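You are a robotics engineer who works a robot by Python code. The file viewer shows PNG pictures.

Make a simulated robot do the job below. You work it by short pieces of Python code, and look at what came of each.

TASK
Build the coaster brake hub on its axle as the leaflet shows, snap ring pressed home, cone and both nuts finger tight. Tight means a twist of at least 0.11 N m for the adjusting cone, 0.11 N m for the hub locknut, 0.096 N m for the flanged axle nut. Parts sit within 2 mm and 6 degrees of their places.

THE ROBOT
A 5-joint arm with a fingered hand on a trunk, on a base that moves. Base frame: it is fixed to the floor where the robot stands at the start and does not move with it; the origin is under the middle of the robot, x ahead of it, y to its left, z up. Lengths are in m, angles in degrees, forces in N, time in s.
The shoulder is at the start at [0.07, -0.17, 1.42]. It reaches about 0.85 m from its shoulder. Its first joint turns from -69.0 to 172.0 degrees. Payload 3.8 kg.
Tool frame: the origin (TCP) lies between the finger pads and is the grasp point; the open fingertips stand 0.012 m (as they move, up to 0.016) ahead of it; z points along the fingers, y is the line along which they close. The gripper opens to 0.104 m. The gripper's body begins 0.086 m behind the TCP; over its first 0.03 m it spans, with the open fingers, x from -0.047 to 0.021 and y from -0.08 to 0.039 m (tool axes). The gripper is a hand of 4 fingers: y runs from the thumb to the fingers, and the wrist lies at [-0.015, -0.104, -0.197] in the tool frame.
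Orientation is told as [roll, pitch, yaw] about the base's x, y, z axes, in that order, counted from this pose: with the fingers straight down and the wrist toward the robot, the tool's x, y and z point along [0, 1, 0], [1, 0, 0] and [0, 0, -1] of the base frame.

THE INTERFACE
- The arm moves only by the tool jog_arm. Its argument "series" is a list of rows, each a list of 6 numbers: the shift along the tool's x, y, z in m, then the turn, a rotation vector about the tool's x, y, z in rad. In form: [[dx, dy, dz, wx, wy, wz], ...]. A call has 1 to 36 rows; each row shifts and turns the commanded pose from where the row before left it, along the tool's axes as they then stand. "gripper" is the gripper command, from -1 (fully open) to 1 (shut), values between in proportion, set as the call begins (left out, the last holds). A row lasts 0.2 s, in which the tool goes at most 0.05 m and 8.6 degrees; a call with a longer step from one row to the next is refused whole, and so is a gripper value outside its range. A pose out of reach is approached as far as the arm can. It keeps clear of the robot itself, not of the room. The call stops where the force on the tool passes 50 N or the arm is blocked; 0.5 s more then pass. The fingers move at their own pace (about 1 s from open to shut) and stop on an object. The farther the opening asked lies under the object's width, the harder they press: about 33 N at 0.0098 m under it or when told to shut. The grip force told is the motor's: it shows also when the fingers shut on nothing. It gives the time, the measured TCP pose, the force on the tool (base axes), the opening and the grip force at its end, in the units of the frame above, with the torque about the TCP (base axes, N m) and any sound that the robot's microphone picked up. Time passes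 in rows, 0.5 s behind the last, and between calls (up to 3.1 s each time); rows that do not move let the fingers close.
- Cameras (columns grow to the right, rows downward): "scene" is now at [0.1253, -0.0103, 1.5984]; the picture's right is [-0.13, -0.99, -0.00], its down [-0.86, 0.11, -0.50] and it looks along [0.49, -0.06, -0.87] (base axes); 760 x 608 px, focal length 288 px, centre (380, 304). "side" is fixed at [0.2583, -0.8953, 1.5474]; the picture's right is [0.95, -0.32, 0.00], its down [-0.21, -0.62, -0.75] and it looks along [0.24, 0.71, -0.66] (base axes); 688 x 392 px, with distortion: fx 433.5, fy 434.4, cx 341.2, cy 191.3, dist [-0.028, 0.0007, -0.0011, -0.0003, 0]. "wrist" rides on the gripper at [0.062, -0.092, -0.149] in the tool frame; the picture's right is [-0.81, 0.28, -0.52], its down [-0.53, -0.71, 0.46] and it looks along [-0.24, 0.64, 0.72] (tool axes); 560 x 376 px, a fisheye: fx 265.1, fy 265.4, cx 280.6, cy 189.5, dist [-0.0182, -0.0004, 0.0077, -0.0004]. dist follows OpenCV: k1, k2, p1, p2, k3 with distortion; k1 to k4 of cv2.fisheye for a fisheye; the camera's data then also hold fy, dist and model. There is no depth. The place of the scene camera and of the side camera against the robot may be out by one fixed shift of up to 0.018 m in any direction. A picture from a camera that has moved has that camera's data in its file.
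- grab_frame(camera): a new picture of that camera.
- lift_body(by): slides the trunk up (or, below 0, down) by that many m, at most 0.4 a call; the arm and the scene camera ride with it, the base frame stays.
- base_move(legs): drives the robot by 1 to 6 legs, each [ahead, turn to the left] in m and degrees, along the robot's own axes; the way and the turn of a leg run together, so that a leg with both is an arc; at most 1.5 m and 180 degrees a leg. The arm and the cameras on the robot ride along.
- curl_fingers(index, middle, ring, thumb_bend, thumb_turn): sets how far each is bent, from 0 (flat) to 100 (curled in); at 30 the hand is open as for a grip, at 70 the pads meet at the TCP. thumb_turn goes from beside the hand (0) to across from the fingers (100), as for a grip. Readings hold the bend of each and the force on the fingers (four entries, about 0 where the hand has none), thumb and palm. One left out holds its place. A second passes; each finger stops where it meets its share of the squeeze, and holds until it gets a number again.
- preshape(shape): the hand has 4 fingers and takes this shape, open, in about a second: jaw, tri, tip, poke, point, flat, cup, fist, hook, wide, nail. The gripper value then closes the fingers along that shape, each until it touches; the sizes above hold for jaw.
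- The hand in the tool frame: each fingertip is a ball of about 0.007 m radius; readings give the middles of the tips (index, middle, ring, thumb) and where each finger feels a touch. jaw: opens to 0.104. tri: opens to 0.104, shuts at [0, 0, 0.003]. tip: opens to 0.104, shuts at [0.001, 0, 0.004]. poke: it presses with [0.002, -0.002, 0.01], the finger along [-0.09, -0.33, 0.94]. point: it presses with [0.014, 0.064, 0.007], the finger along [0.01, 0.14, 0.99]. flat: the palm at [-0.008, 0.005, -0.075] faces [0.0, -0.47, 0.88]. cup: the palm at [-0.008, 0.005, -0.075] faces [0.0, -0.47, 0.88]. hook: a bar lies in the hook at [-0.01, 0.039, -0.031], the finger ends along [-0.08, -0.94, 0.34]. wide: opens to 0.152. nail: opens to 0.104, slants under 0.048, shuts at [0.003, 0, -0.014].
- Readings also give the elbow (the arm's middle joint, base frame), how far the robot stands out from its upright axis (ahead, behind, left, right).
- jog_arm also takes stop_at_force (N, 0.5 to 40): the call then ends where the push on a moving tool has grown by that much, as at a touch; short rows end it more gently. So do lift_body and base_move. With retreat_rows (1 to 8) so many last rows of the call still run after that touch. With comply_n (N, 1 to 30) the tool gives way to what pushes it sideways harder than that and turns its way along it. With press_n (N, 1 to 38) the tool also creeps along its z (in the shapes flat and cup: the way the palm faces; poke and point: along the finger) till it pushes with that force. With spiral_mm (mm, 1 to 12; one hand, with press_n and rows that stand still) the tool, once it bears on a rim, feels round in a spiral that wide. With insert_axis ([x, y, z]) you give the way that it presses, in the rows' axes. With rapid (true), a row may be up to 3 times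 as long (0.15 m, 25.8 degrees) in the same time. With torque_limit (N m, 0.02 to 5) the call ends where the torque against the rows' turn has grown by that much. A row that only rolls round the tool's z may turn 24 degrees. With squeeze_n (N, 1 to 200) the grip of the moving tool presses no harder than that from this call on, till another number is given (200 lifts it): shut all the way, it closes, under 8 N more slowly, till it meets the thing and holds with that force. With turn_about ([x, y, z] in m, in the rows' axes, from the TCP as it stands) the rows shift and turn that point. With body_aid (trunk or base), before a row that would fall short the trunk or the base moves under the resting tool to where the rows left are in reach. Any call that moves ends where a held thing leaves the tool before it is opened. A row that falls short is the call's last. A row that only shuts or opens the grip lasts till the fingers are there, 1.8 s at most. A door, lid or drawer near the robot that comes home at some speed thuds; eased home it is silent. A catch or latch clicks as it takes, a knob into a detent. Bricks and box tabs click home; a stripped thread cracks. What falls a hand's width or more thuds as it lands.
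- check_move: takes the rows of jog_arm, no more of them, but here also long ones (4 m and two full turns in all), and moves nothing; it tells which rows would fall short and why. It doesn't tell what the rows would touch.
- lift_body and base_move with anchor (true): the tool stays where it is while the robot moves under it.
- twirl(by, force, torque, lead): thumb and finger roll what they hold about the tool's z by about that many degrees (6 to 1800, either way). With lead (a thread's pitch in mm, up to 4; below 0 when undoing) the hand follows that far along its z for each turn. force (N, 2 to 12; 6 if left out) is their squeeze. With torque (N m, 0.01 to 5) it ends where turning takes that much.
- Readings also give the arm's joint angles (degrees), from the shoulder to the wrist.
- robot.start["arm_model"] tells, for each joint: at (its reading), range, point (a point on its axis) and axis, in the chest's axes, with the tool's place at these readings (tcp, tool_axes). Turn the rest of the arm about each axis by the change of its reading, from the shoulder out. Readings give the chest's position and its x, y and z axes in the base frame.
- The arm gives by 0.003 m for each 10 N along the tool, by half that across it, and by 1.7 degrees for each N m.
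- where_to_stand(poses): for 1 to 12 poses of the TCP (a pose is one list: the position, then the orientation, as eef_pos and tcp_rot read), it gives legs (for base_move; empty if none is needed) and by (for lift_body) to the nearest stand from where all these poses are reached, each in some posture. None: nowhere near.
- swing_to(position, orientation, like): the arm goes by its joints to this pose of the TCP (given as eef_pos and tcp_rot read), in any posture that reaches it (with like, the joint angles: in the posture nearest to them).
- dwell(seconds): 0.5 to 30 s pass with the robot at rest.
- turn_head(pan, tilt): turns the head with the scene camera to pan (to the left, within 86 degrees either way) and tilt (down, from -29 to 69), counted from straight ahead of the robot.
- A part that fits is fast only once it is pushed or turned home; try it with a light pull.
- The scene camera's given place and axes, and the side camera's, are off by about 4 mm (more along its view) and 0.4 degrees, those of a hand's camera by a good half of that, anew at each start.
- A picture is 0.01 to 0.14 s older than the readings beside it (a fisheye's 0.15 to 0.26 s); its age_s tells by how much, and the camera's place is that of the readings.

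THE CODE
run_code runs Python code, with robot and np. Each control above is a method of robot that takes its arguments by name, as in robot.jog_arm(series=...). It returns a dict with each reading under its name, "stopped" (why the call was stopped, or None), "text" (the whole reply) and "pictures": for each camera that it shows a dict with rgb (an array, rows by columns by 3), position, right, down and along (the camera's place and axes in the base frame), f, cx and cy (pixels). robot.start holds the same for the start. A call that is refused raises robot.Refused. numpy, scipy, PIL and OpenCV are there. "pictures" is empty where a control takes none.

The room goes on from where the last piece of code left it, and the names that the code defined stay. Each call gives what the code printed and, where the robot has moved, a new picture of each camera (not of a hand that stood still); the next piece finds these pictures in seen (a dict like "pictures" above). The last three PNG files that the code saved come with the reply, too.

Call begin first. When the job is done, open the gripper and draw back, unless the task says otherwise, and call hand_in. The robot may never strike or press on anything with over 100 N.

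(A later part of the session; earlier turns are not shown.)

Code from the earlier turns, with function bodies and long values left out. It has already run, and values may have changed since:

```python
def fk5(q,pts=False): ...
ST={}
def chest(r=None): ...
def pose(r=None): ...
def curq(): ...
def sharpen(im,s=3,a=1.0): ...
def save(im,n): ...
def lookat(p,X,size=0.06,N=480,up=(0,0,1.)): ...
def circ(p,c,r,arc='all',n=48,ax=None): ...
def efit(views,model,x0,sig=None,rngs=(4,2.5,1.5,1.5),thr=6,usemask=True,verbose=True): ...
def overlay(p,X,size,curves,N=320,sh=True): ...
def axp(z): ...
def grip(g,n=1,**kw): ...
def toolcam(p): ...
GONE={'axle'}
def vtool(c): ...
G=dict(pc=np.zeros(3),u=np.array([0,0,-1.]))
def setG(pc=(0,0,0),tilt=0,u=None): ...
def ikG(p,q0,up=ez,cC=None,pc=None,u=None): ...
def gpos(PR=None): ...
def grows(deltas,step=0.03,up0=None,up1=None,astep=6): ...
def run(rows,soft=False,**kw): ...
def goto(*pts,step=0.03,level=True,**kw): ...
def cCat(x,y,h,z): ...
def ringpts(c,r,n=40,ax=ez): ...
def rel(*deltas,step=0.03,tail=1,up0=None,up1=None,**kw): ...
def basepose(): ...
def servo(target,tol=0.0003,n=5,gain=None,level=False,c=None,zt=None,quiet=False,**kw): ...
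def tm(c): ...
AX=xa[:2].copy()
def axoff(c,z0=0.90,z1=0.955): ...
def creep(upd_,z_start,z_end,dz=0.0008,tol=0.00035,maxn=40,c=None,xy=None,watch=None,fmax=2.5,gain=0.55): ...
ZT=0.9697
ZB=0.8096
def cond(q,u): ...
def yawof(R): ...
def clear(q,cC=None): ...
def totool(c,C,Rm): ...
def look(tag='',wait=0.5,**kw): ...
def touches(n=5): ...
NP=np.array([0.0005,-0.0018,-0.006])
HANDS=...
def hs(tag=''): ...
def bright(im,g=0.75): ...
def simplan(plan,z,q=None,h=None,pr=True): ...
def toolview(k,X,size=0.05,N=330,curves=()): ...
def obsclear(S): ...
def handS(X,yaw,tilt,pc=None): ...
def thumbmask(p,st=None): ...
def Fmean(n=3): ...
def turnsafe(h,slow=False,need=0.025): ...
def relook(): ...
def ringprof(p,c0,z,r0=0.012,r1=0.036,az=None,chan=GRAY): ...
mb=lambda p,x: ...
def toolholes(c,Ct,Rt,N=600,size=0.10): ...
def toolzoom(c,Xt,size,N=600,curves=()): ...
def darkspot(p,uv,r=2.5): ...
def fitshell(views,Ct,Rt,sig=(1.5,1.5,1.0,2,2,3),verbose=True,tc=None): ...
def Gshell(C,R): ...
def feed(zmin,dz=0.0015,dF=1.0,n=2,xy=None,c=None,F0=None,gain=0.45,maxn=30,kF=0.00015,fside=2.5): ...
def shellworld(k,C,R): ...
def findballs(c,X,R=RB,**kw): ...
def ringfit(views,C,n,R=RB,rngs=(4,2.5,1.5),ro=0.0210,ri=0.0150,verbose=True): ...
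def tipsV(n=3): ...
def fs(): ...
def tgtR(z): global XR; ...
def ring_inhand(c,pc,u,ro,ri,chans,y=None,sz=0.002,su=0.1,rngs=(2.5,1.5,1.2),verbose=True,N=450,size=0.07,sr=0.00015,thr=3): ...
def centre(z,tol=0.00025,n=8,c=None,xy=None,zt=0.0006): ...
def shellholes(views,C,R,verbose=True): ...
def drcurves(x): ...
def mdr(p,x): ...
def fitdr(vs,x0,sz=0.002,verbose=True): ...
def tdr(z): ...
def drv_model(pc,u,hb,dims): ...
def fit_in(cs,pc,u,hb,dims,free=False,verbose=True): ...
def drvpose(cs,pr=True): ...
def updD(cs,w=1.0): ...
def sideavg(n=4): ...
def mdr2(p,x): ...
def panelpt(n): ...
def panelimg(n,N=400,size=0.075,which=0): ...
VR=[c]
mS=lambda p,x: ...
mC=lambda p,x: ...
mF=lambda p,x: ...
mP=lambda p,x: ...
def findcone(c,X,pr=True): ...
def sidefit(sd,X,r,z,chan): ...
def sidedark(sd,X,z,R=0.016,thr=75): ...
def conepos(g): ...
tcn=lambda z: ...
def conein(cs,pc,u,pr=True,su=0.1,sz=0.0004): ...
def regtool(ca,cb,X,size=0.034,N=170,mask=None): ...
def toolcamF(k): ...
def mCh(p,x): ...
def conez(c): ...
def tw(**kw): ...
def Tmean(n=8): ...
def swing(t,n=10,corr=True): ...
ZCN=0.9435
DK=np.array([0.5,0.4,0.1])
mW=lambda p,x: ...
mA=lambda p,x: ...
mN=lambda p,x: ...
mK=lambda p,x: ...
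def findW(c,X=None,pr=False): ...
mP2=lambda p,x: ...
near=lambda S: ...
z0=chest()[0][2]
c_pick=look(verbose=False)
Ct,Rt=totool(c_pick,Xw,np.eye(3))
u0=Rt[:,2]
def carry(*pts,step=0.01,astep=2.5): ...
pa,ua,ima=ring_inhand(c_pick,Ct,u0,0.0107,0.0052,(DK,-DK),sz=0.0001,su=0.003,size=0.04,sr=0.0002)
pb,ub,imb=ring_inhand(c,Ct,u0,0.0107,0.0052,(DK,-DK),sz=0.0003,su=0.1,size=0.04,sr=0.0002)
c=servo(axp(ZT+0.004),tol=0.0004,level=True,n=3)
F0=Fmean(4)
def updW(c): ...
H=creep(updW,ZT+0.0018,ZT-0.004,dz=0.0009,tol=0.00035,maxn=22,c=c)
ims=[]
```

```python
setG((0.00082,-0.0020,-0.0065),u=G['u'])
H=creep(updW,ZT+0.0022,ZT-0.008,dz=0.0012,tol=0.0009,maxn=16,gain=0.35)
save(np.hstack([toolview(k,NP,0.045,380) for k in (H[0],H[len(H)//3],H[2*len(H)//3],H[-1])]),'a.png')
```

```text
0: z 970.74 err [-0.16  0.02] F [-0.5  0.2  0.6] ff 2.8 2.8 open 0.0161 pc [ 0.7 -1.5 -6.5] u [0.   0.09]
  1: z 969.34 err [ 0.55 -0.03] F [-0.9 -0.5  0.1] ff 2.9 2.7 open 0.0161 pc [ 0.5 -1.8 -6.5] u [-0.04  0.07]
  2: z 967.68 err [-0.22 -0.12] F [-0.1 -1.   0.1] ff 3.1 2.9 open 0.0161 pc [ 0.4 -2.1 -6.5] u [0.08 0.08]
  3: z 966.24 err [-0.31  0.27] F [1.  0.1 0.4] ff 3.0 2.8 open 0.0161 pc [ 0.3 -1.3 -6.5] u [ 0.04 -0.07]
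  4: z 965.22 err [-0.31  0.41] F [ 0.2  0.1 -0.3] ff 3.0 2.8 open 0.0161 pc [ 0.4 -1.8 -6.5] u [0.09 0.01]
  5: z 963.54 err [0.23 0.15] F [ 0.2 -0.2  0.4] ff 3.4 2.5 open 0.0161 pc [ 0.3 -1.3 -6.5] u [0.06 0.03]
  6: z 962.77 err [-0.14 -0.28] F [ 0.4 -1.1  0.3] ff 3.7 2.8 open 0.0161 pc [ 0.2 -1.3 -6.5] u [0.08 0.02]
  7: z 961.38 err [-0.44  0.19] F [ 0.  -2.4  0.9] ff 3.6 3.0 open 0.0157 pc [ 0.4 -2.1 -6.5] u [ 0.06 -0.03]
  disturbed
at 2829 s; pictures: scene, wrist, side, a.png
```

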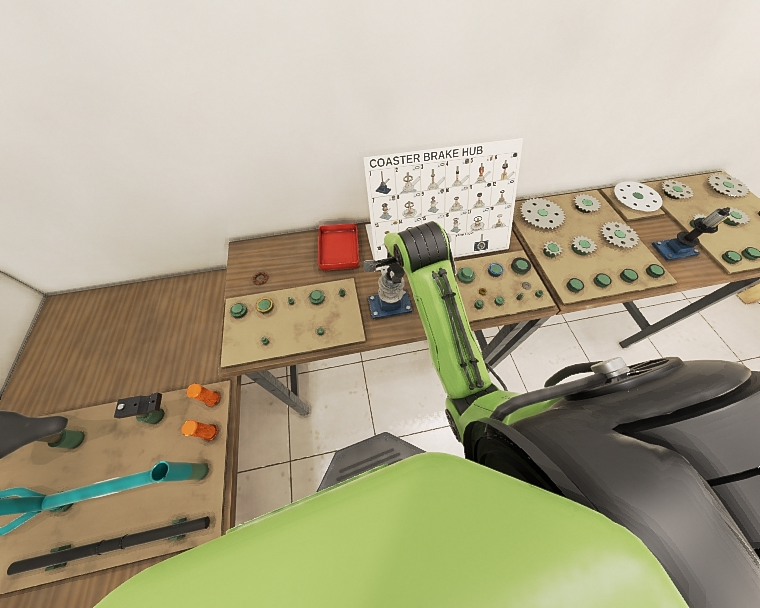

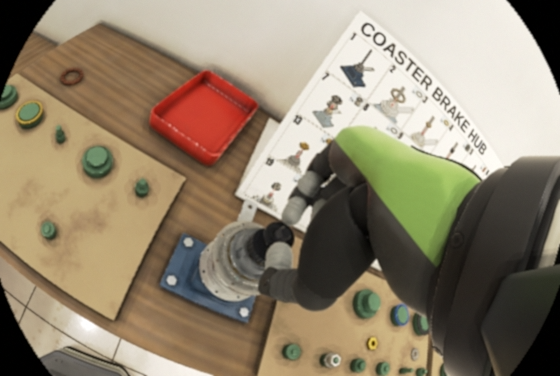

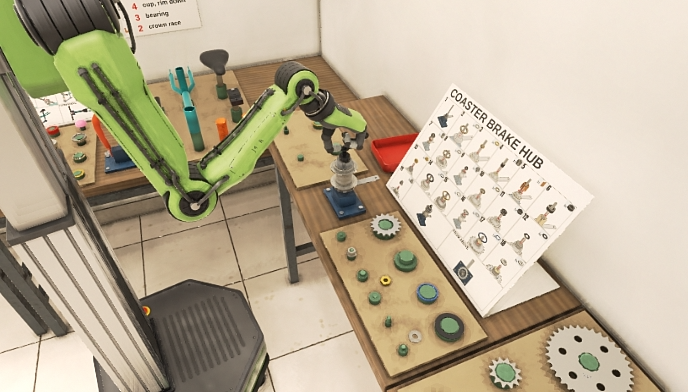

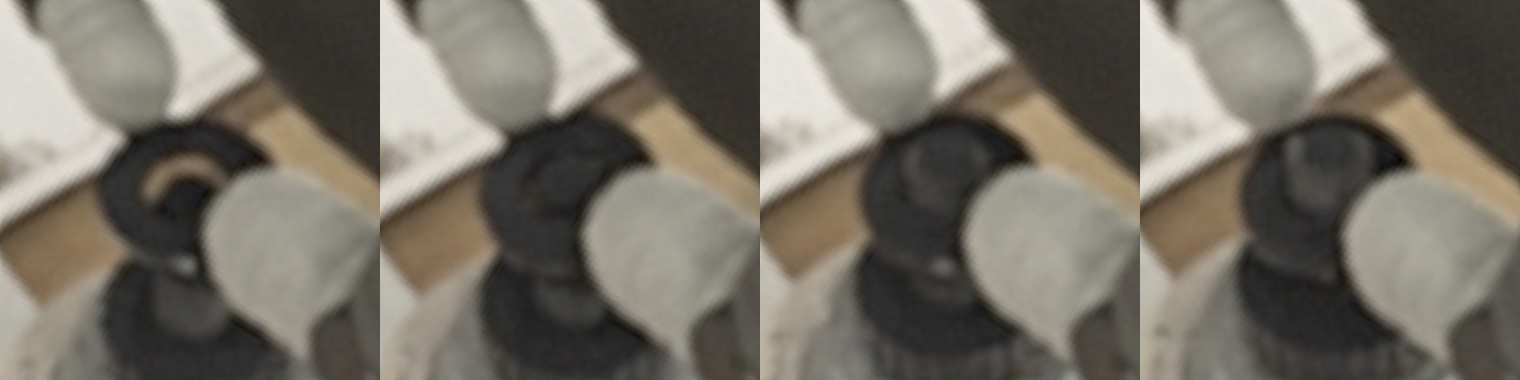

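```python
print(Fmean(3)-F0)
setG((0.0003,-0.0020,-0.0065),u=G['u'])
c=feed(0.9435,dz=0.002,dF=1.0,F0=F0,xy=AX+[0,-0.0001],fside=3,kF=0.0002); hs(); print(ST['finger forces'])
save(np.hstack([toolview(c,NP,0.05,550),bright(sharpen(lookat(sideavg(4),axp(0.96),0.08,550),2))]),'a.png')
```

```text
[-0.145  -2.5617  0.3192]
  z 960.35 off axis [ 0.48 -0.37] dF [-0.26 -4.11  1.39] ff 5.7 5.8 0.0156
 open 0.0156 ff 5.7 5.8 touch [[3.2, 10.8, -6.6], [3.1, -12.4, -7.4]] q [  8.   7. 120. -91.  14.]
[5.7, 0.0, 0.1, 0.0, 5.8, 0.0]
at 2833 s; pictures: scene, wrist, side, a.png
```

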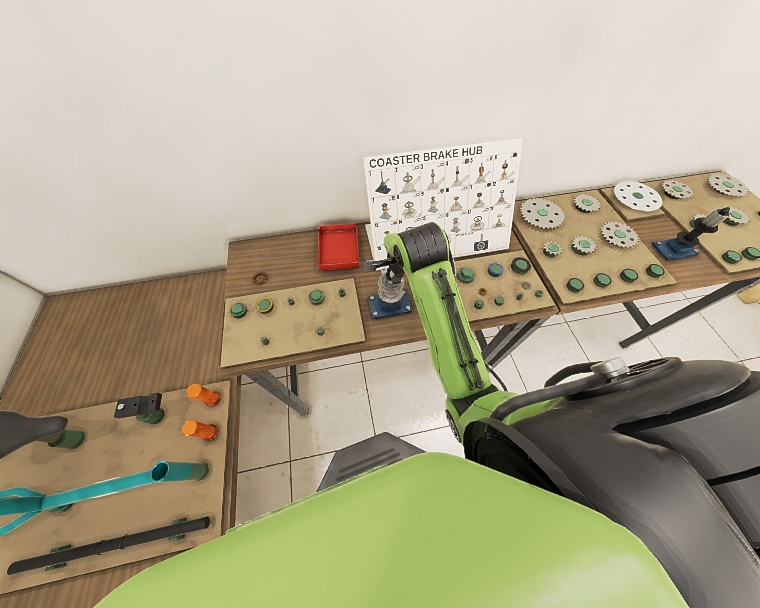

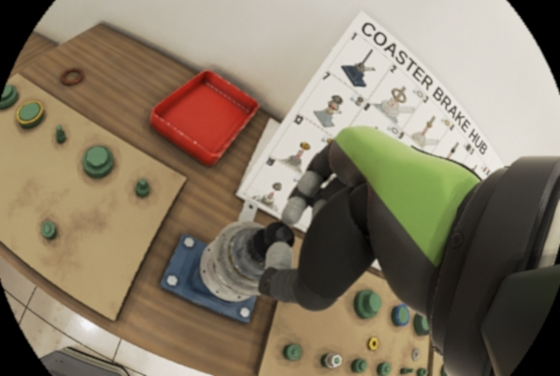

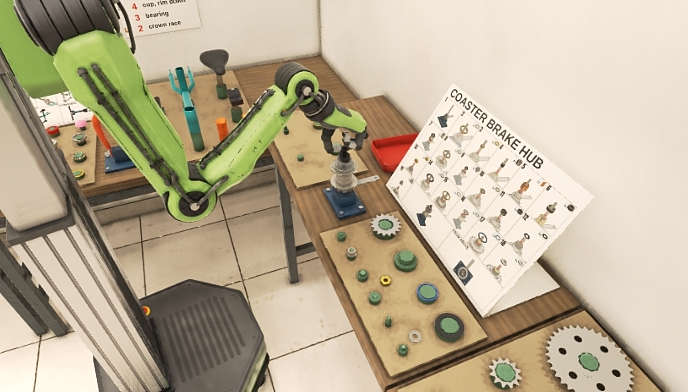

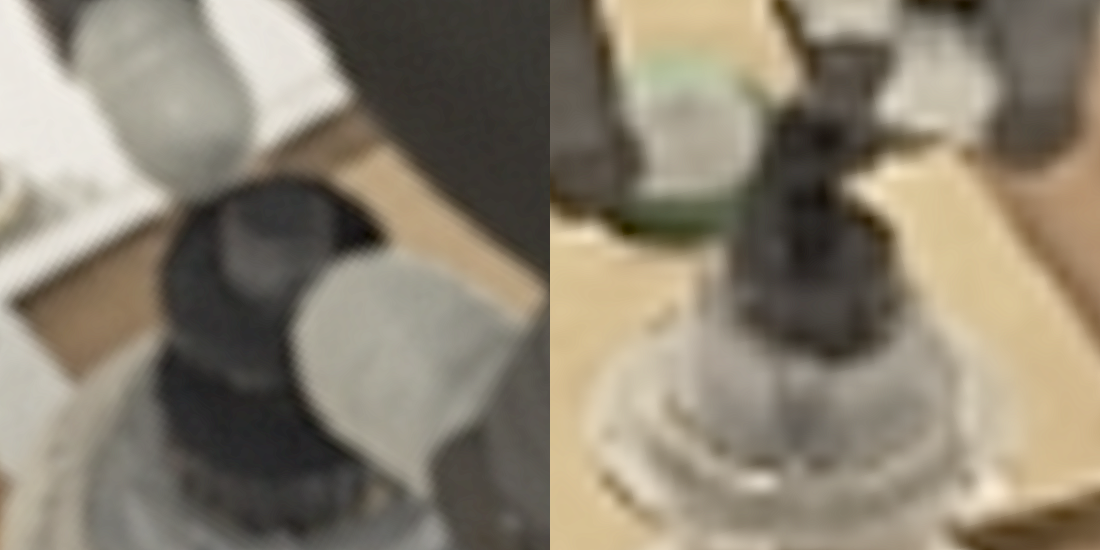

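```python
rel((-0.0003,-0.0007,0),step=0.001); print(Fmean(2)-F0); c0_=look(wait=0,verbose=False)
grip(0.5,10); hs(); c1=look(verbose=False); print(Fmean(2)-F0)
rel((0,0,0.03),step=0.006,stop_at_force=3,soft=True)
setG(NP,0); VD=[]
for d in [(0.50,-0.19,0.99),(0.51,-0.215,0.945),(0.535,-0.22,0.915)]:
    goto(d,step=0.015); VD.append(look())
save(np.hstack([bright(sharpen(lookat(k,axp(0.95),0.05,380),2)) for k in [c1]+VD]),'a.png')
```

```text
[-0.065  -0.35   -0.2025]
 open 0.0254 ff 0.1 0.1 touch [None, None] q [  8.   7. 120. -92.  14.]
[-0.11   -0.045  -0.1325]
 loc n=135+4 med=0.37 w=[ 1.6  0.6 -0.2  0.8  1.  -0.1] sdTCP=[0.1  0.11 0.12]
 loc n=161+59 med=0.47 w=[-0.3  0.8  0.6  0.2 -0.4 -0.5] sdTCP=[0.07 0.07 0.11]
 loc n=143+55 med=0.44 w=[ 0.6  1.1  0.1 -0.2 -0.1  0.7] sdTCP=[0.05 0.06 0.11]
at 2846 s; pictures: scene, wrist, side, a.png
```

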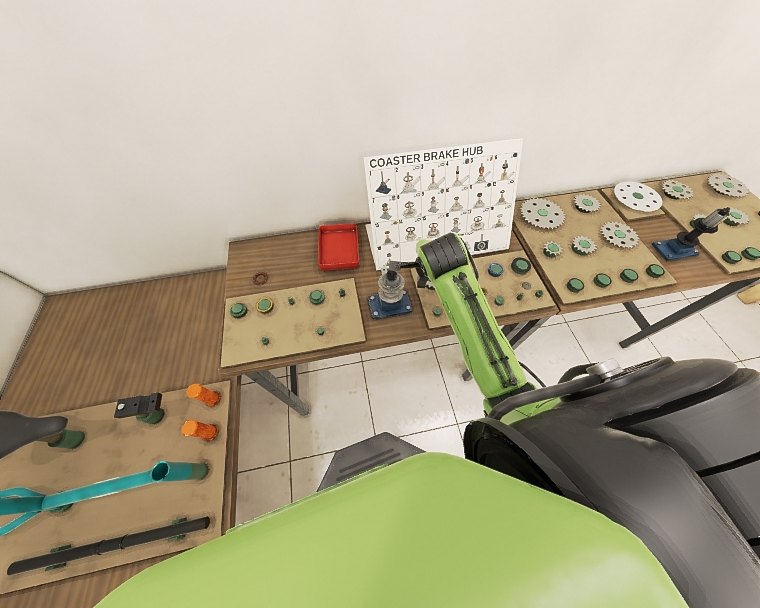

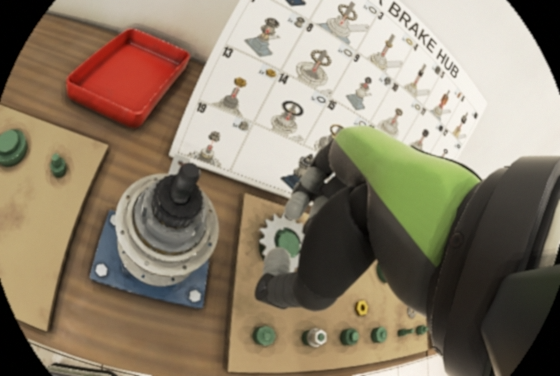

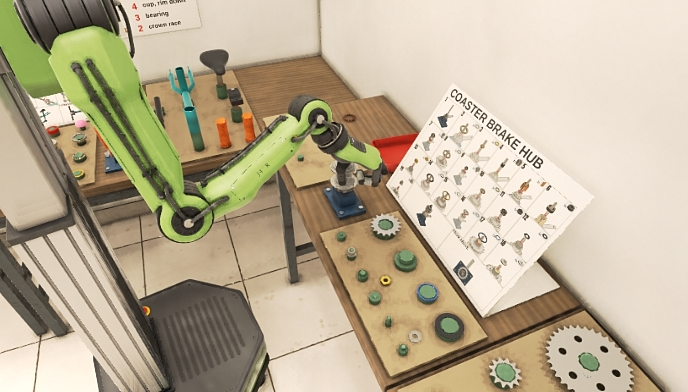

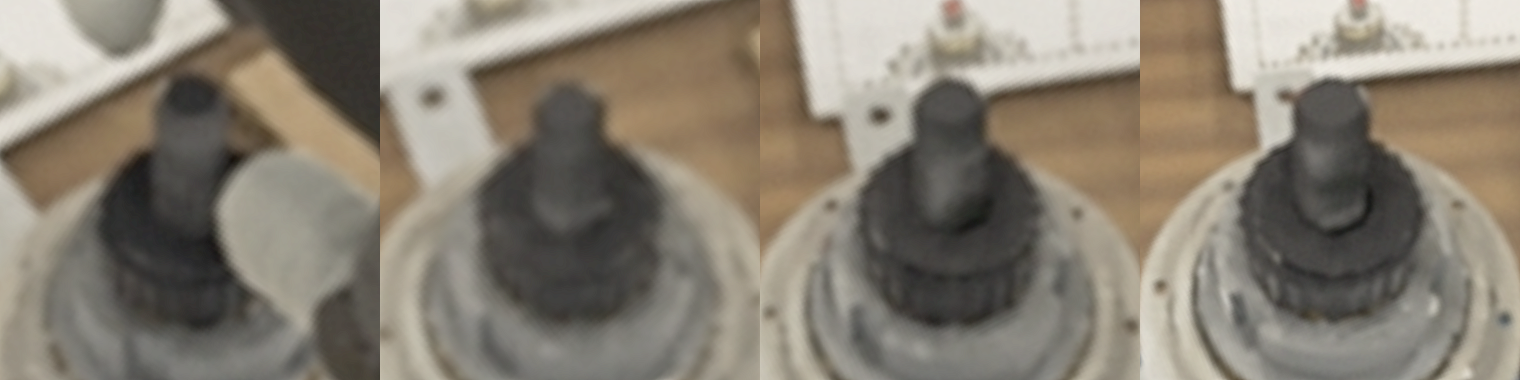

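```python
def hexedges(p,c,ap,phi,which='all',n=6,ax=None):
    """points on the six edges of a hexagon (apothem ap, first flat's normal at phi)"""
    X=[];T=[];O=[]; d=p['position']-c
    for k in range(6):
        a=phi+k*np.pi/3; o=np.array([np.cos(a),np.sin(a),0]); t=np.array([-o[1],o[0],0])
        X.append(c+ap*o+np.linspace(-0.4,0.4,n)[:,None]*ap*t); T.append(np.tile(t,(n,1))); O.append(np.tile(o,(n,1)))
    return np.vstack(X),np.vstack(T),np.vstack(O)
NY=np.array([-0.35,-0.45,0.8])
def mL(p,x):
    c0=x[:3]; X,T,O=hexedges(p,c0,x[3],x[4]*100); far=O@(p['position']-np.array([x[0],x[1],0.812]))<0.0095
    X=X.copy(); X[~far,2]=x[6]
    return [((X,T,O),NY),(circ(p,c0,x[5],'all',32),np.array([0.5,0.5,0]))]
vs=[tm(k) for k in (VR[2],VR[3],VR[4],VR[5])]
res=[]
for ph in (0,20,40):
    x=efit(vs,mL,[0.5203,-0.4098,0.815,0.0094,np.radians(ph)/100,0.0046,ZB+0.0003],sig=[.002,.002,.002,.0005,.003,.0004,.0005],rngs=(3,2,1.5,1.2),thr=3); res.append(x); print(np.degrees(x[4]*100))
xL=res[0]
save(np.hstack([bright(overlay(k,xL[:3],0.035,[cv[0] for cv,ch in mL(k,xL)],380)) for k in vs]),'a.png')
for yw in (-55,-60,-65,-70,-75,-80): print(yw,near(handS(np.r_[xL[:2],ZB],yw,1.5)))
```

```text
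fit [ 520.7  -409.97  815.19    9.43    2.39    4.44  813.71] sd [0.04 0.06 0.15 0.04 0.1  0.03 0.24] n 272/272 med 0.10px
13.66538109929219
  fit [ 520.7  -409.96  815.19    9.43    2.42    4.44  813.75] sd [0.04 0.06 0.15 0.04 0.1  0.03 0.24] n 272/272 med 0.10px
13.88219138781491
  fit [ 520.71 -409.97  815.19    9.44    2.56    4.43  813.72] sd [0.04 0.06 0.15 0.04 0.11 0.03 0.24] n 271/272 med 0.11px
14.657283152402691
-55 {'pegBS': -1.2, 'locknut': 1.0}
-60 {'pegBS': 2.5, 'locknut': 1.0}
-65 {'pegBS': 6.2, 'locknut': 1.1}
-70 {'pegBS': 9.8, 'locknut': 1.1}
-75 {'pegBS': 13.5, 'pegL': 14.2, 'locknut': 1.2}
-80 {'pegL': 12.3, 'locknut': 1.2}
at 2846 s; pictures: a.png
```

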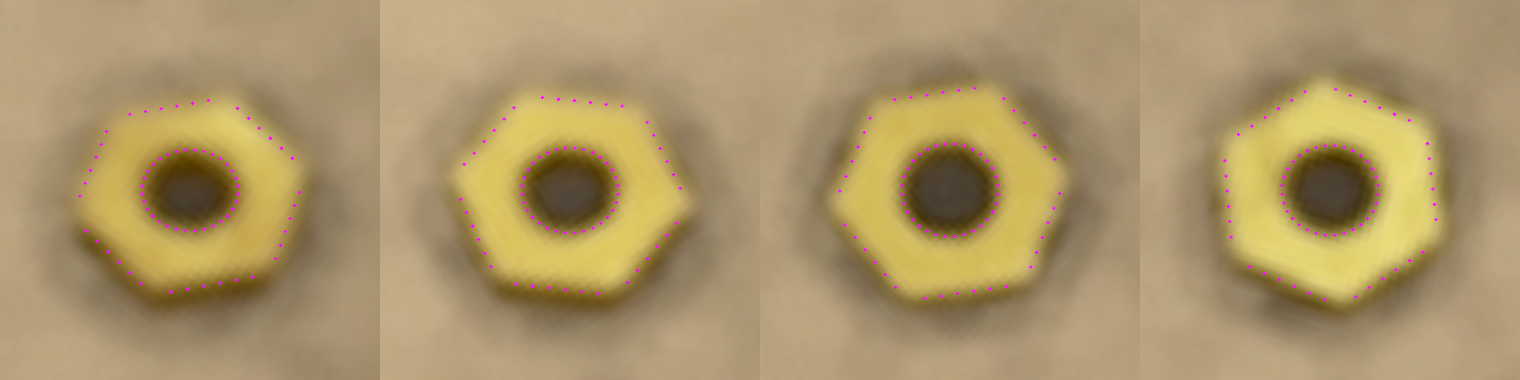

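```python
XL=np.array([xL[0],xL[1],0.8152]); setG(NP,1.0)
goto((0.51,-0.25,0.94),step=0.02)
for h in (12,14,16,18,20):
    print(h,end=' '); simplan([(h,(0.52,-0.36,0.87)),(None,np.r_[XL[:2],0.85]),(None,np.r_[XL[:2],ZB])],z0,pr=False)
    q,e=ikG(np.r_[XL[:2],ZB],[0,35,85,-70,70],cC=cCat(*basepose()[:2],h,z0)); print(np.round(q),round(yawof(cCat(*basepose()[:2],h,z0)[1]@fk5(q)[1]),1),round(cond(q,G['u']),1))
```

```text
12 [ -3.  33.  88. -68.  67.] -48.2 4.7
14 [ -4.  35.  88. -70.  73.] -52.2 5.0
16 [ -5.  36.  88. -74.  80.] -57.6 5.8
18 [ -5.  37.  87. -79.  89.] -65.8 7.6
20 [ -1.  36.  83. -90. 102.] -83.6 20.8
at 2847 s; pictures: scene, wrist, side
```

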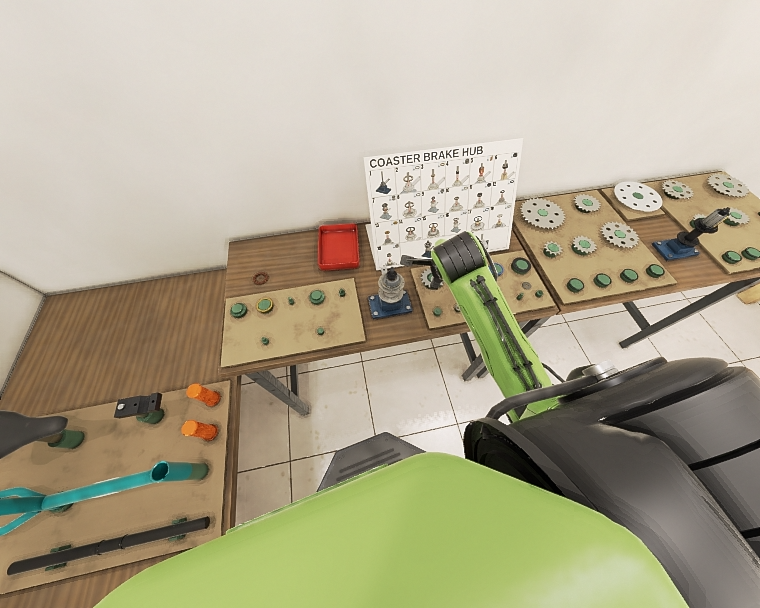

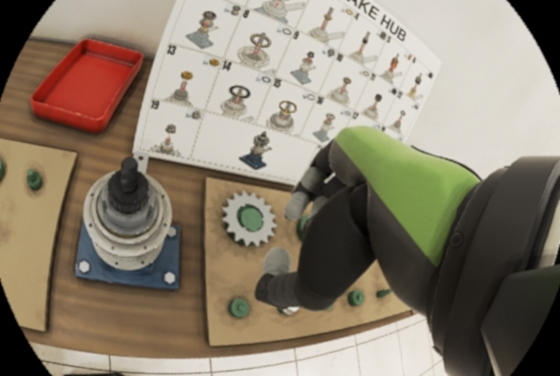

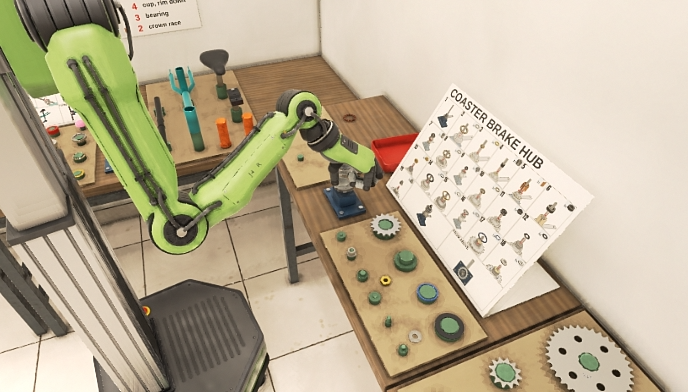

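```python
def pathnear(pts,h=None,z=None,q=None,skip=(),start=None):
    bx,by,bh=basepose(); cC=cCat(bx,by,bh if h is None else h,chest()[0][2] if z is None else z); q=curq() if q is None else q
    P,R=fk5(q); a=cC[0]+cC[1]@(P+R@G['pc']) if start is None else np.array(start,float)
    for b in pts:
        b=np.array(b,float); D={}; cm=0; em=0
        for t in np.linspace(0,1,9):
            q,e=ikG(a+(b-a)*t,q,cC=cC); P,R=fk5(q); P=cC[0]+cC[1]@P; R=cC[1]@R; S=np.c_[P+HANDS[:,:3]@R.T,HANDS[:,3]]
            for k,v in obsclear(S).items():
                if k not in skip: D[k]=min(D.get(k,1),v)
            for k,v in clear(q,cC).items():
                if k!='table': D['arm-'+k]=min(D.get('arm-'+k,1),v)
            cm=max(cm,cond(q,G['u'])); em=max(em,e)
        print(np.round(b,3),'q',np.round(q),'yaw',round(yawof(R)),'cond',round(cm,1),'err',round(em,4),{k:round(float(v)*1000) for k,v in D.items() if v<0.015}); a=b
    return q
PL=[(0.52,-0.33,0.87),(0.521,-0.39,0.843),np.r_[XL[:2],0.83],np.r_[XL[:2],ZB]]
goto((0.49,-0.30,0.92),step=0.02)
pathnear(PL,h=17)
```

```text
[ 0.52 -0.33  0.87] q [ -6.  35. 106. -84.  72.] yaw -45 cond 4.8 err 0.0 {}
[ 0.521 -0.39   0.843] q [ -4.  37.  95. -85.  85.] yaw -63 cond 6.5 err 0.0 {}
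[ 0.521 -0.41   0.83 ] q [ -3.  37.  90. -85.  89.] yaw -69 cond 7.5 err 0.0 {}
[ 0.521 -0.41   0.81 ] q [ -5.  37.  88. -76.  84.] yaw -61 cond 7.5 err 0.0 {'pegBS': 3, 'locknut': 1}
at 2848 s; pictures: scene, wrist, side
```

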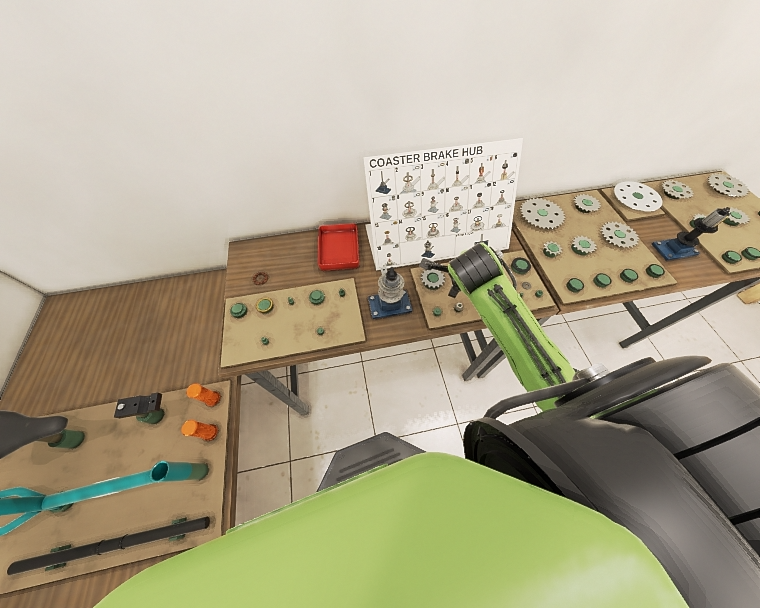

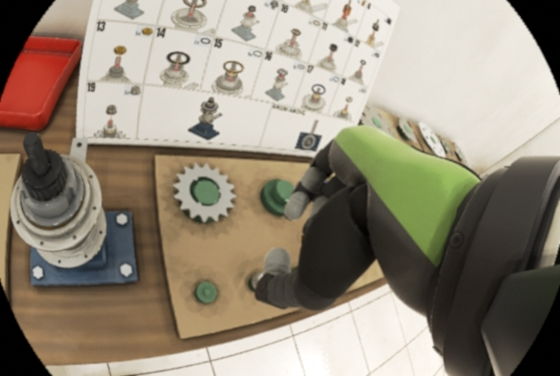

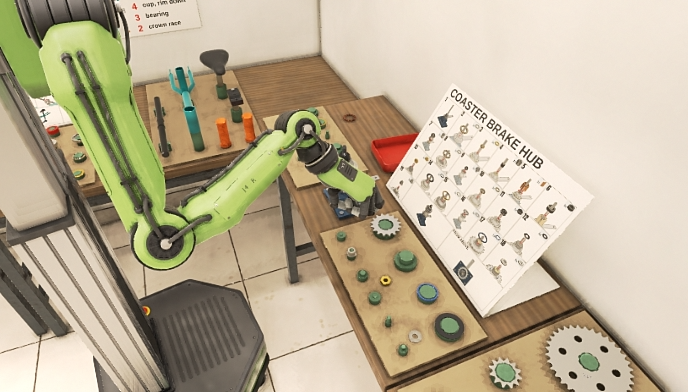

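```python
turnsafe(17); c=relook(); grip(0.45,3,squeeze_n=10)
carry(*PL[:3],step=0.012,astep=4)
def findL(c,X=None,ph=None,pr=False):
    X=XL if X is None else X; ph=xL[4] if ph is None else ph
    return efit([tm(c)],mL,[X[0],X[1],0.8152,0.00943,ph,0.00444,0.8137],sig=[.002,.002,.00002,.0001,.003,.0001,.0003],rngs=(3,2,1.5),thr=3,verbose=pr)
c=servo(lambda c:np.r_[findL(c)[:2],0.818],tol=0.0004,level=True,n=4,stop_at_force=2,soft=True); F0=Fmean(3)
r=rel((0,0,-0.011),step=0.0008,stop_at_force=1.5,soft=True); c=look(verbose=False); x=findL(c); print(gpos(vtool(c))[0]*1000,x[:2]*1000,np.degrees(x[4]*100),yawof(pose()[1]),Fmean(2)-F0); hs()
save(toolview(c,NP,0.06,600),'a.png')
```

```text
turn clear 0.077
 loc n=156+52 med=0.35 w=[-0.2 -0.3 -0.2 -0.1 -0.6  2.2] sdTCP=[0.06 0.07 0.11]
  servo 0: err mm [ -1.55   1.2  -14.39] tilt deg [-0.17  0.11] n 20 F [-0.1, -0.6, 0.2] ('target', array([ 520.8, -409.9,  818. ]))
  servo 1: err mm [-0.79 -0.11 -0.63] tilt deg [0.01 0.12] n 12 F [0.0, 1.0, 0.4] ('target', array([ 520.7, -410. ,  818. ]))
  servo 2: err mm [-0.94 -0.04 -0.74] tilt deg [-0.02  0.12] n 14 F [-0.6, -0.4, -0.3] ('target', array([ 520.7, -409.9,  818. ]))
  servo 3: err mm [-0.04  0.14  0.53] tilt deg [-0.06  0.09] n 11 F [-0.3, 0.2, -0.5] ('target', array([ 520.7, -410. ,  818. ]))
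STOPPED stopped in row 11: the force on the tool changed by as much as was asked; the commanded po None
[ 520.1684 -409.0107  809.6788] [ 520.726  -409.8922] 10.667894999472896 -60.4 [0.245  0.3667 0.2183]
 open 0.0285 ff 0.4 0.6 touch [[6.3, 17.7, -6.2], [-9.2, -43.3, -17.8]] q [ -6.  37.  88. -76.  84.]
at 2865 s; pictures: scene, wrist, side, a.png
```

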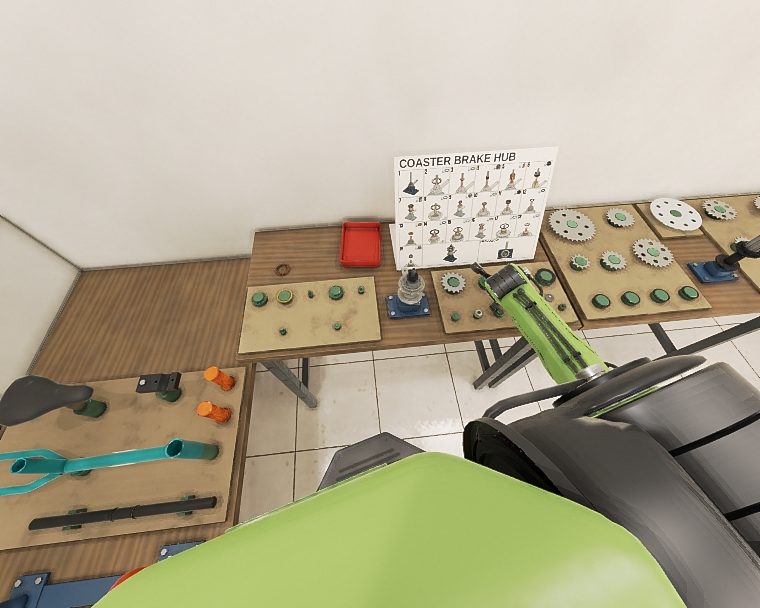

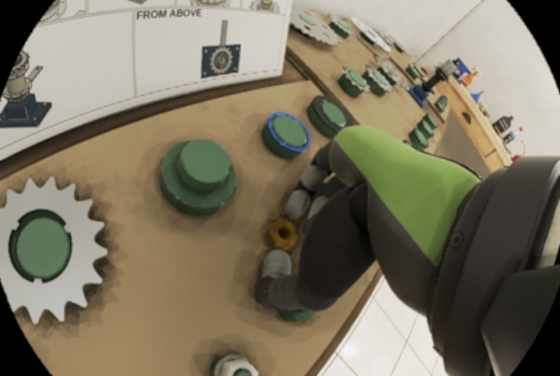

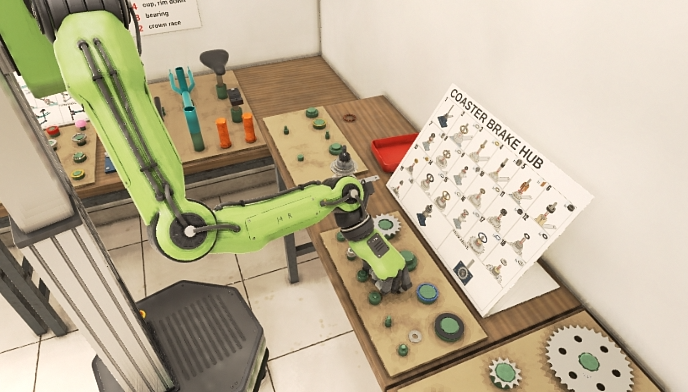

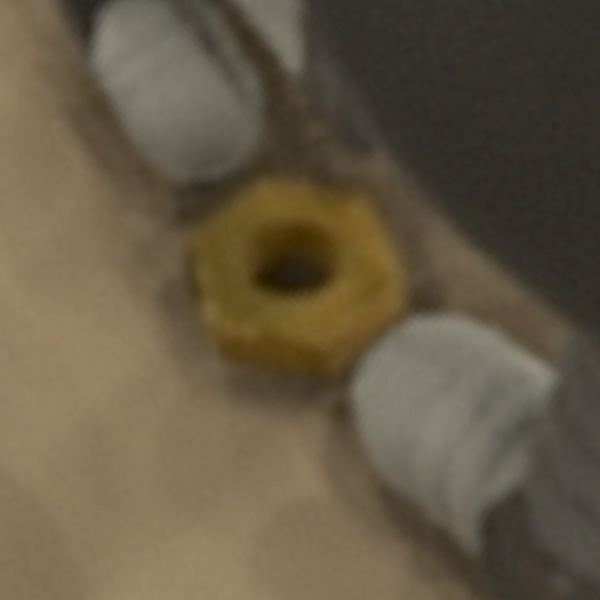

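```python
rel((0.0007,-0.0008,0.0001),step=0.001); hs()
r=run([[0]*6]*12,gripper=0.9,squeeze_n=6,press_n=1.5); c_pick=look(verbose=False); x=findL(c_pick); print(gpos(vtool(c_pick))[0]*1000,x[:2]*1000,np.degrees(x[4]*100),yawof(pose()[1]),Fmean(2)-F0); hs(); fs()
save(np.hstack([toolview(c_pick,NP,0.05,550),bright(overlay(c_pick,x[:3],0.05,[cv[0] for cv,ch in mL(c_pick,x)],550))]),'a.png')
```

```text
open 0.0286 ff 0.0 0.8 touch [None, [-8.3, -44.2, -17.9]] q [ -6.  37.  88. -76.  84.]
[ 520.4666 -410.5219  809.2752] [ 520.9293 -410.4989] 9.075433374092295 -60.4 [-0.22   -0.6633  1.2683]
 open 0.0162 ff 3.0 2.5 touch [[1.3, 11.1, -10.9], [2.5, -9.8, -12.7]] q [ -6.  37.  88. -76.  84.]
open 0.0162 bend {'bend': [73.0, 97.0, 100.0, 50.0, 100.0]} tips [[3.0, 14.0, -14.0], [-9.0, -3.0, -54.0], [-26.0, -6.0, -62.0], [3.0, -16.0, -15.0]] ff [3.0, 0.0, 0.0, 0.0, 2.5, 0.1] nail
at 2870 s; pictures: scene, wrist, side, a.png
```

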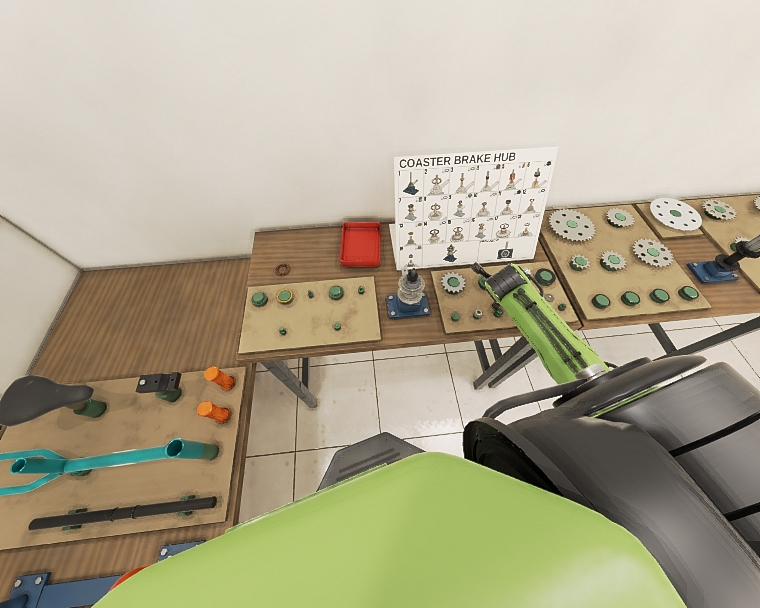

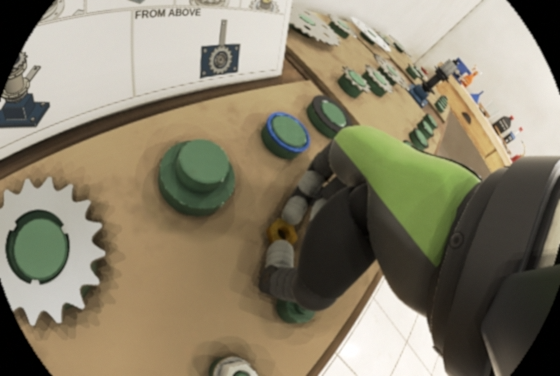

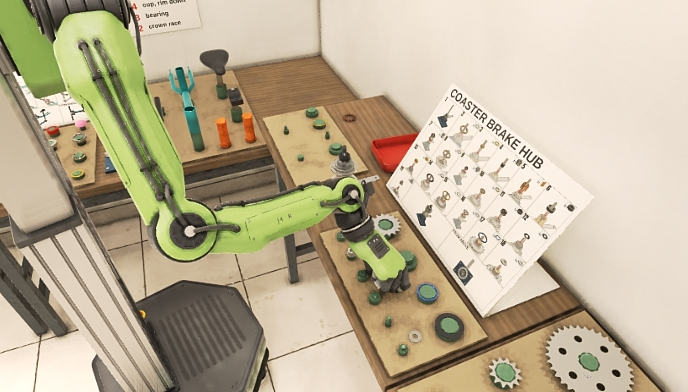

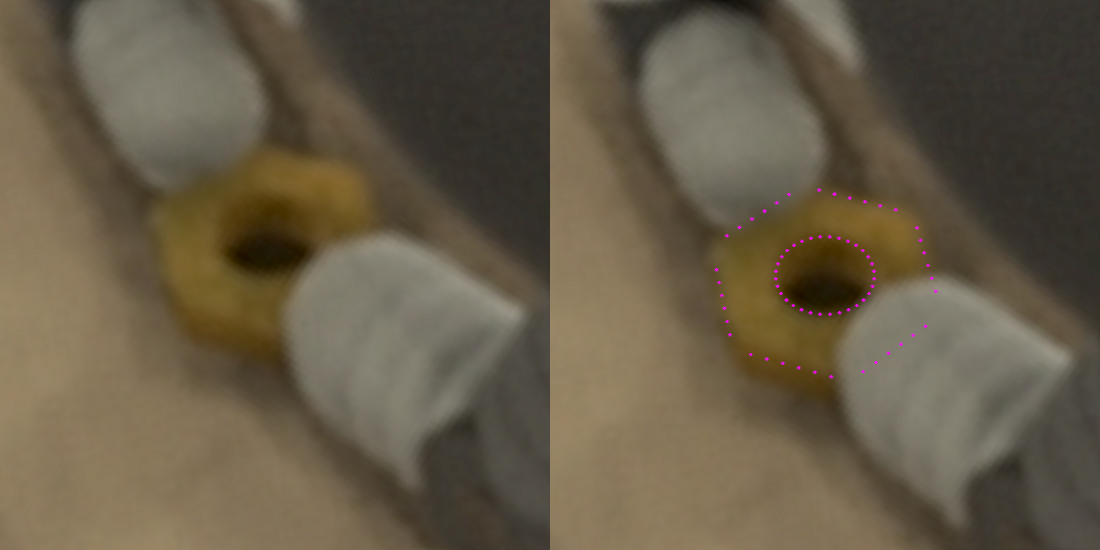

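```python
grip(0.95,8,squeeze_n=7); hs(); c_pick=look(verbose=False); x=findL(c_pick); print(x[:2]*1000,np.degrees(x[4]*100),Fmean(2)-F0)
Ct,Rt=totool(c_pick,np.r_[x[:2],0.8152],np.eye(3)); u0=Rt[:,2]; print(Ct*1000,u0); xLp=x; ims=[toolview(c_pick,NP,0.05,400)]
for d in (0.0015,0.002,0.006):
    r=rel((0,0,d),step=0.001,soft=True); F=Fmean(2)-F0; c=look(wait=0,verbose=False); print(np.round(gpos(vtool(c))[0]*1000,1),np.round(F,2)); hs(); ims.append(toolview(c,NP,0.05,400))
    if r['stopped'] or ST['opening']<0.010: break
save(np.hstack(ims),'a.png')
```

```text
open 0.0162 ff 2.9 2.5 touch [[0.3, 9.9, -10.7], [3.6, -9.4, -12.6]] q [ -6.  37.  88. -76.  84.]
[ 520.7974 -410.3562] 9.034438149748553 [-0.005  -0.6533  1.2983]
[  0.9459  -1.7802 -11.9396] [ 0.0173  0.0025 -0.9999]
[ 520.4 -410.5  810.2] [-0.19 -0.12 -0.1 ]
 open 0.016 ff 1.8 1.8 touch [[1.9, 10.0, -11.1], [2.7, -9.6, -11.7]] q [ -5.  37.  88. -76.  84.]
[ 520.9 -410.5  812.3] [-0.04 -0.43 -0.25]
 open 0.0155 ff 2.6 2.8 touch [[0.1, 9.2, -9.3], [2.9, -10.5, -9.4]] q [ -5.  37.  88. -77.  85.]
[ 520.7 -410.4  817.3] [ 0.16 -0.05 -0.56]
 open 0.0155 ff 2.6 2.8 touch [[0.1, 8.4, -9.1], [3.2, -9.4, -8.9]] q [ -4.  37.  89. -80.  86.]
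at 2879 s; pictures: scene, wrist, side, a.png
```

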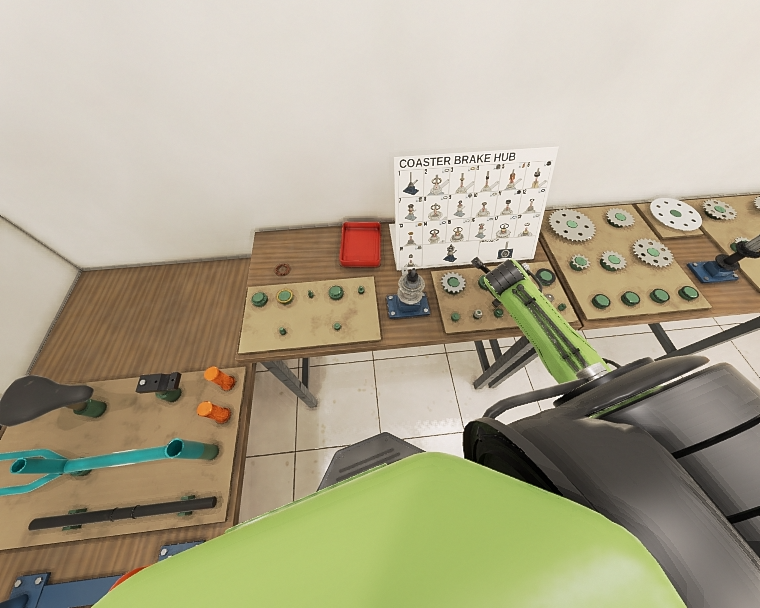

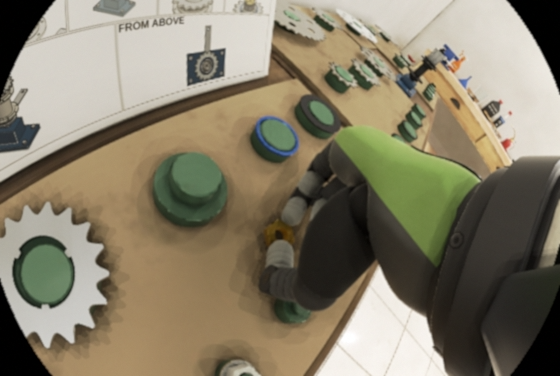

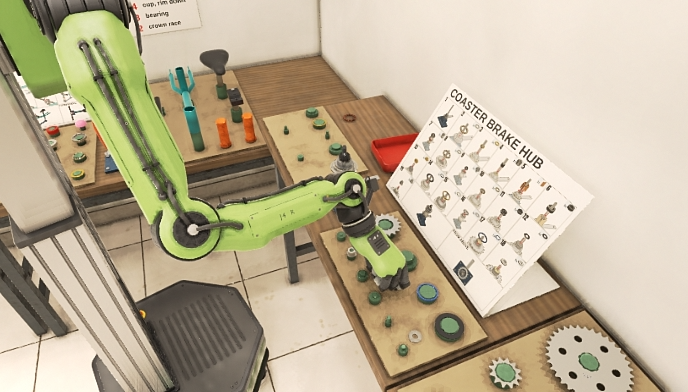

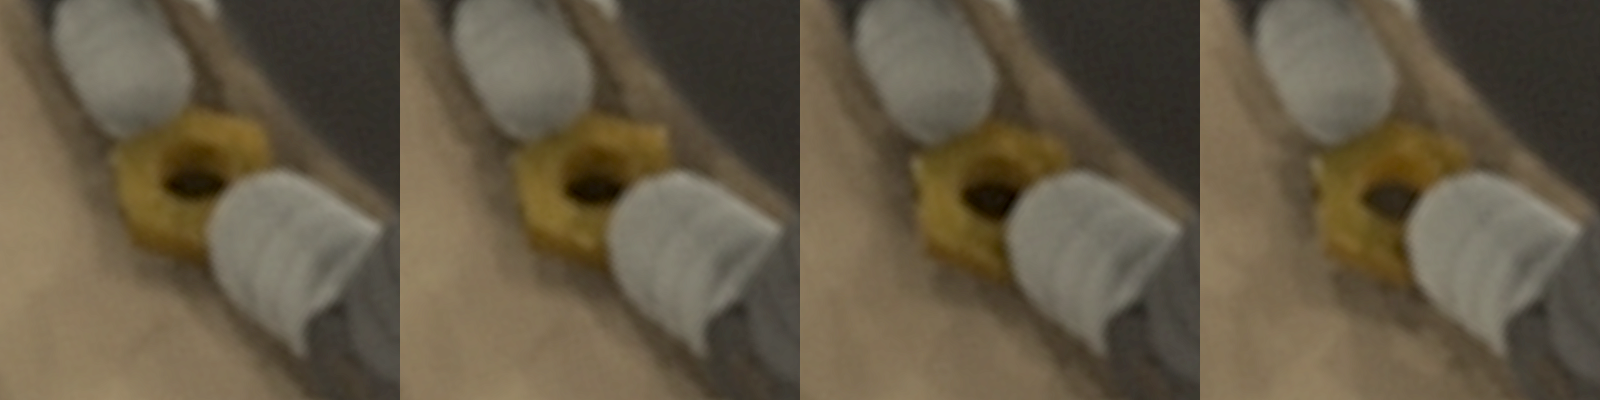

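```python
GONE.add('locknut')
def hexin(cs,pc,u,ph,ap=0.00943,H=0.0056,rb=0.00444,su=0.15,sz=0.002,y=None,pr=True,ch=NY,chh=np.array([0.5,0.5,0]),ch2=np.array([0.6,0.4,-1.0])):
    vs=[]
    for c in cs: t=toolcam(c); t['mask']=thumbmask(c); vs.append(t)
    def PU(x):
        uu=np.array([u[0]+x[3]*100,u[1]+x[4]*100,u[2]]); uu/=np.linalg.norm(uu); e2=np.array([0,1.,0])-uu*uu[1]; e2/=np.linalg.norm(e2); return pc+x[:3],uu,e2,np.cross(uu,e2)
    def m(p,x):
        cc,uu,e2,e1=PU(x); X=[];T=[];O=[]; d=p['position']-pc
        for k in range(6):
            a=ph+x[5]*100+k*np.pi/3; o=np.cos(a)*e2+np.sin(a)*e1; t=np.cross(uu,o); a0=ph+k*np.pi/3
            near_=(np.cos(a0)*np.array([0,1.,0])+np.sin(a0)*np.cross(u,[0,1.,0]))@d>ap
            X.append(cc+ap*o-(H*uu if near_ else 0)+np.linspace(-0.45,0.45,8)[:,None]*ap*t); T.append(np.tile(t,(8,1))); O.append(np.tile(o,(8,1)))
        return [((np.vstack(X),np.vstack(T),np.vstack(O)),ch),(circ(p,cc,rb,(-100,100),32,uu),chh),(circ(p,cc-H*uu,rb,(130,230),32,uu),ch2)]
    x=efit(vs,m,np.zeros(6),sig=[.001,.001 if y is None else 0.0002,sz,su/100,su/100,0.002],rngs=(2.5,1.5,1.2),thr=2.5,verbose=False); cc,uu,_,_=PU(x)
    if pr: print('  nut top',np.round(cc*1000,2),'u',np.round(uu,3),'ph',round(np.degrees(ph+x[5]*100),1),'bottom',np.round((cc-H*uu)*1000,2))
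    return cc,uu,ph+x[5]*100,[cv[0] for cv,_ in m(vs[0],x)]
pa,ua,pha,cva=hexin([c_pick],Ct,u0,np.radians(9),sz=0.0002)
print(touches(6)); cs=[look(verbose=False) for i in range(2)]
pb,ub,phb,cvb=hexin(cs,Ct+[0,0,0.0022],u0,pha)
save(np.hstack([toolview(c_pick,Ct,0.04,550,cva),toolview(cs[0],Ct,0.04,550,cvb)]),'a.png')
```

```text
nut top [  0.96  -1.59 -11.88] u [ 0.033  0.    -0.999] ph 7.3 bottom [ 0.77 -1.59 -6.28]
(array([ 0.2,  9.1, -8.8]), array([  2.8, -10.2,  -9.1]), array([-0. ,  0.1,  0.1]))
  nut top [ 1.05 -1.64 -8.4 ] u [ 0.045 -0.121 -0.992] ph 1.8 bottom [ 0.79 -0.97 -2.85]
at 2883 s; pictures: scene, wrist, side, a.png
```

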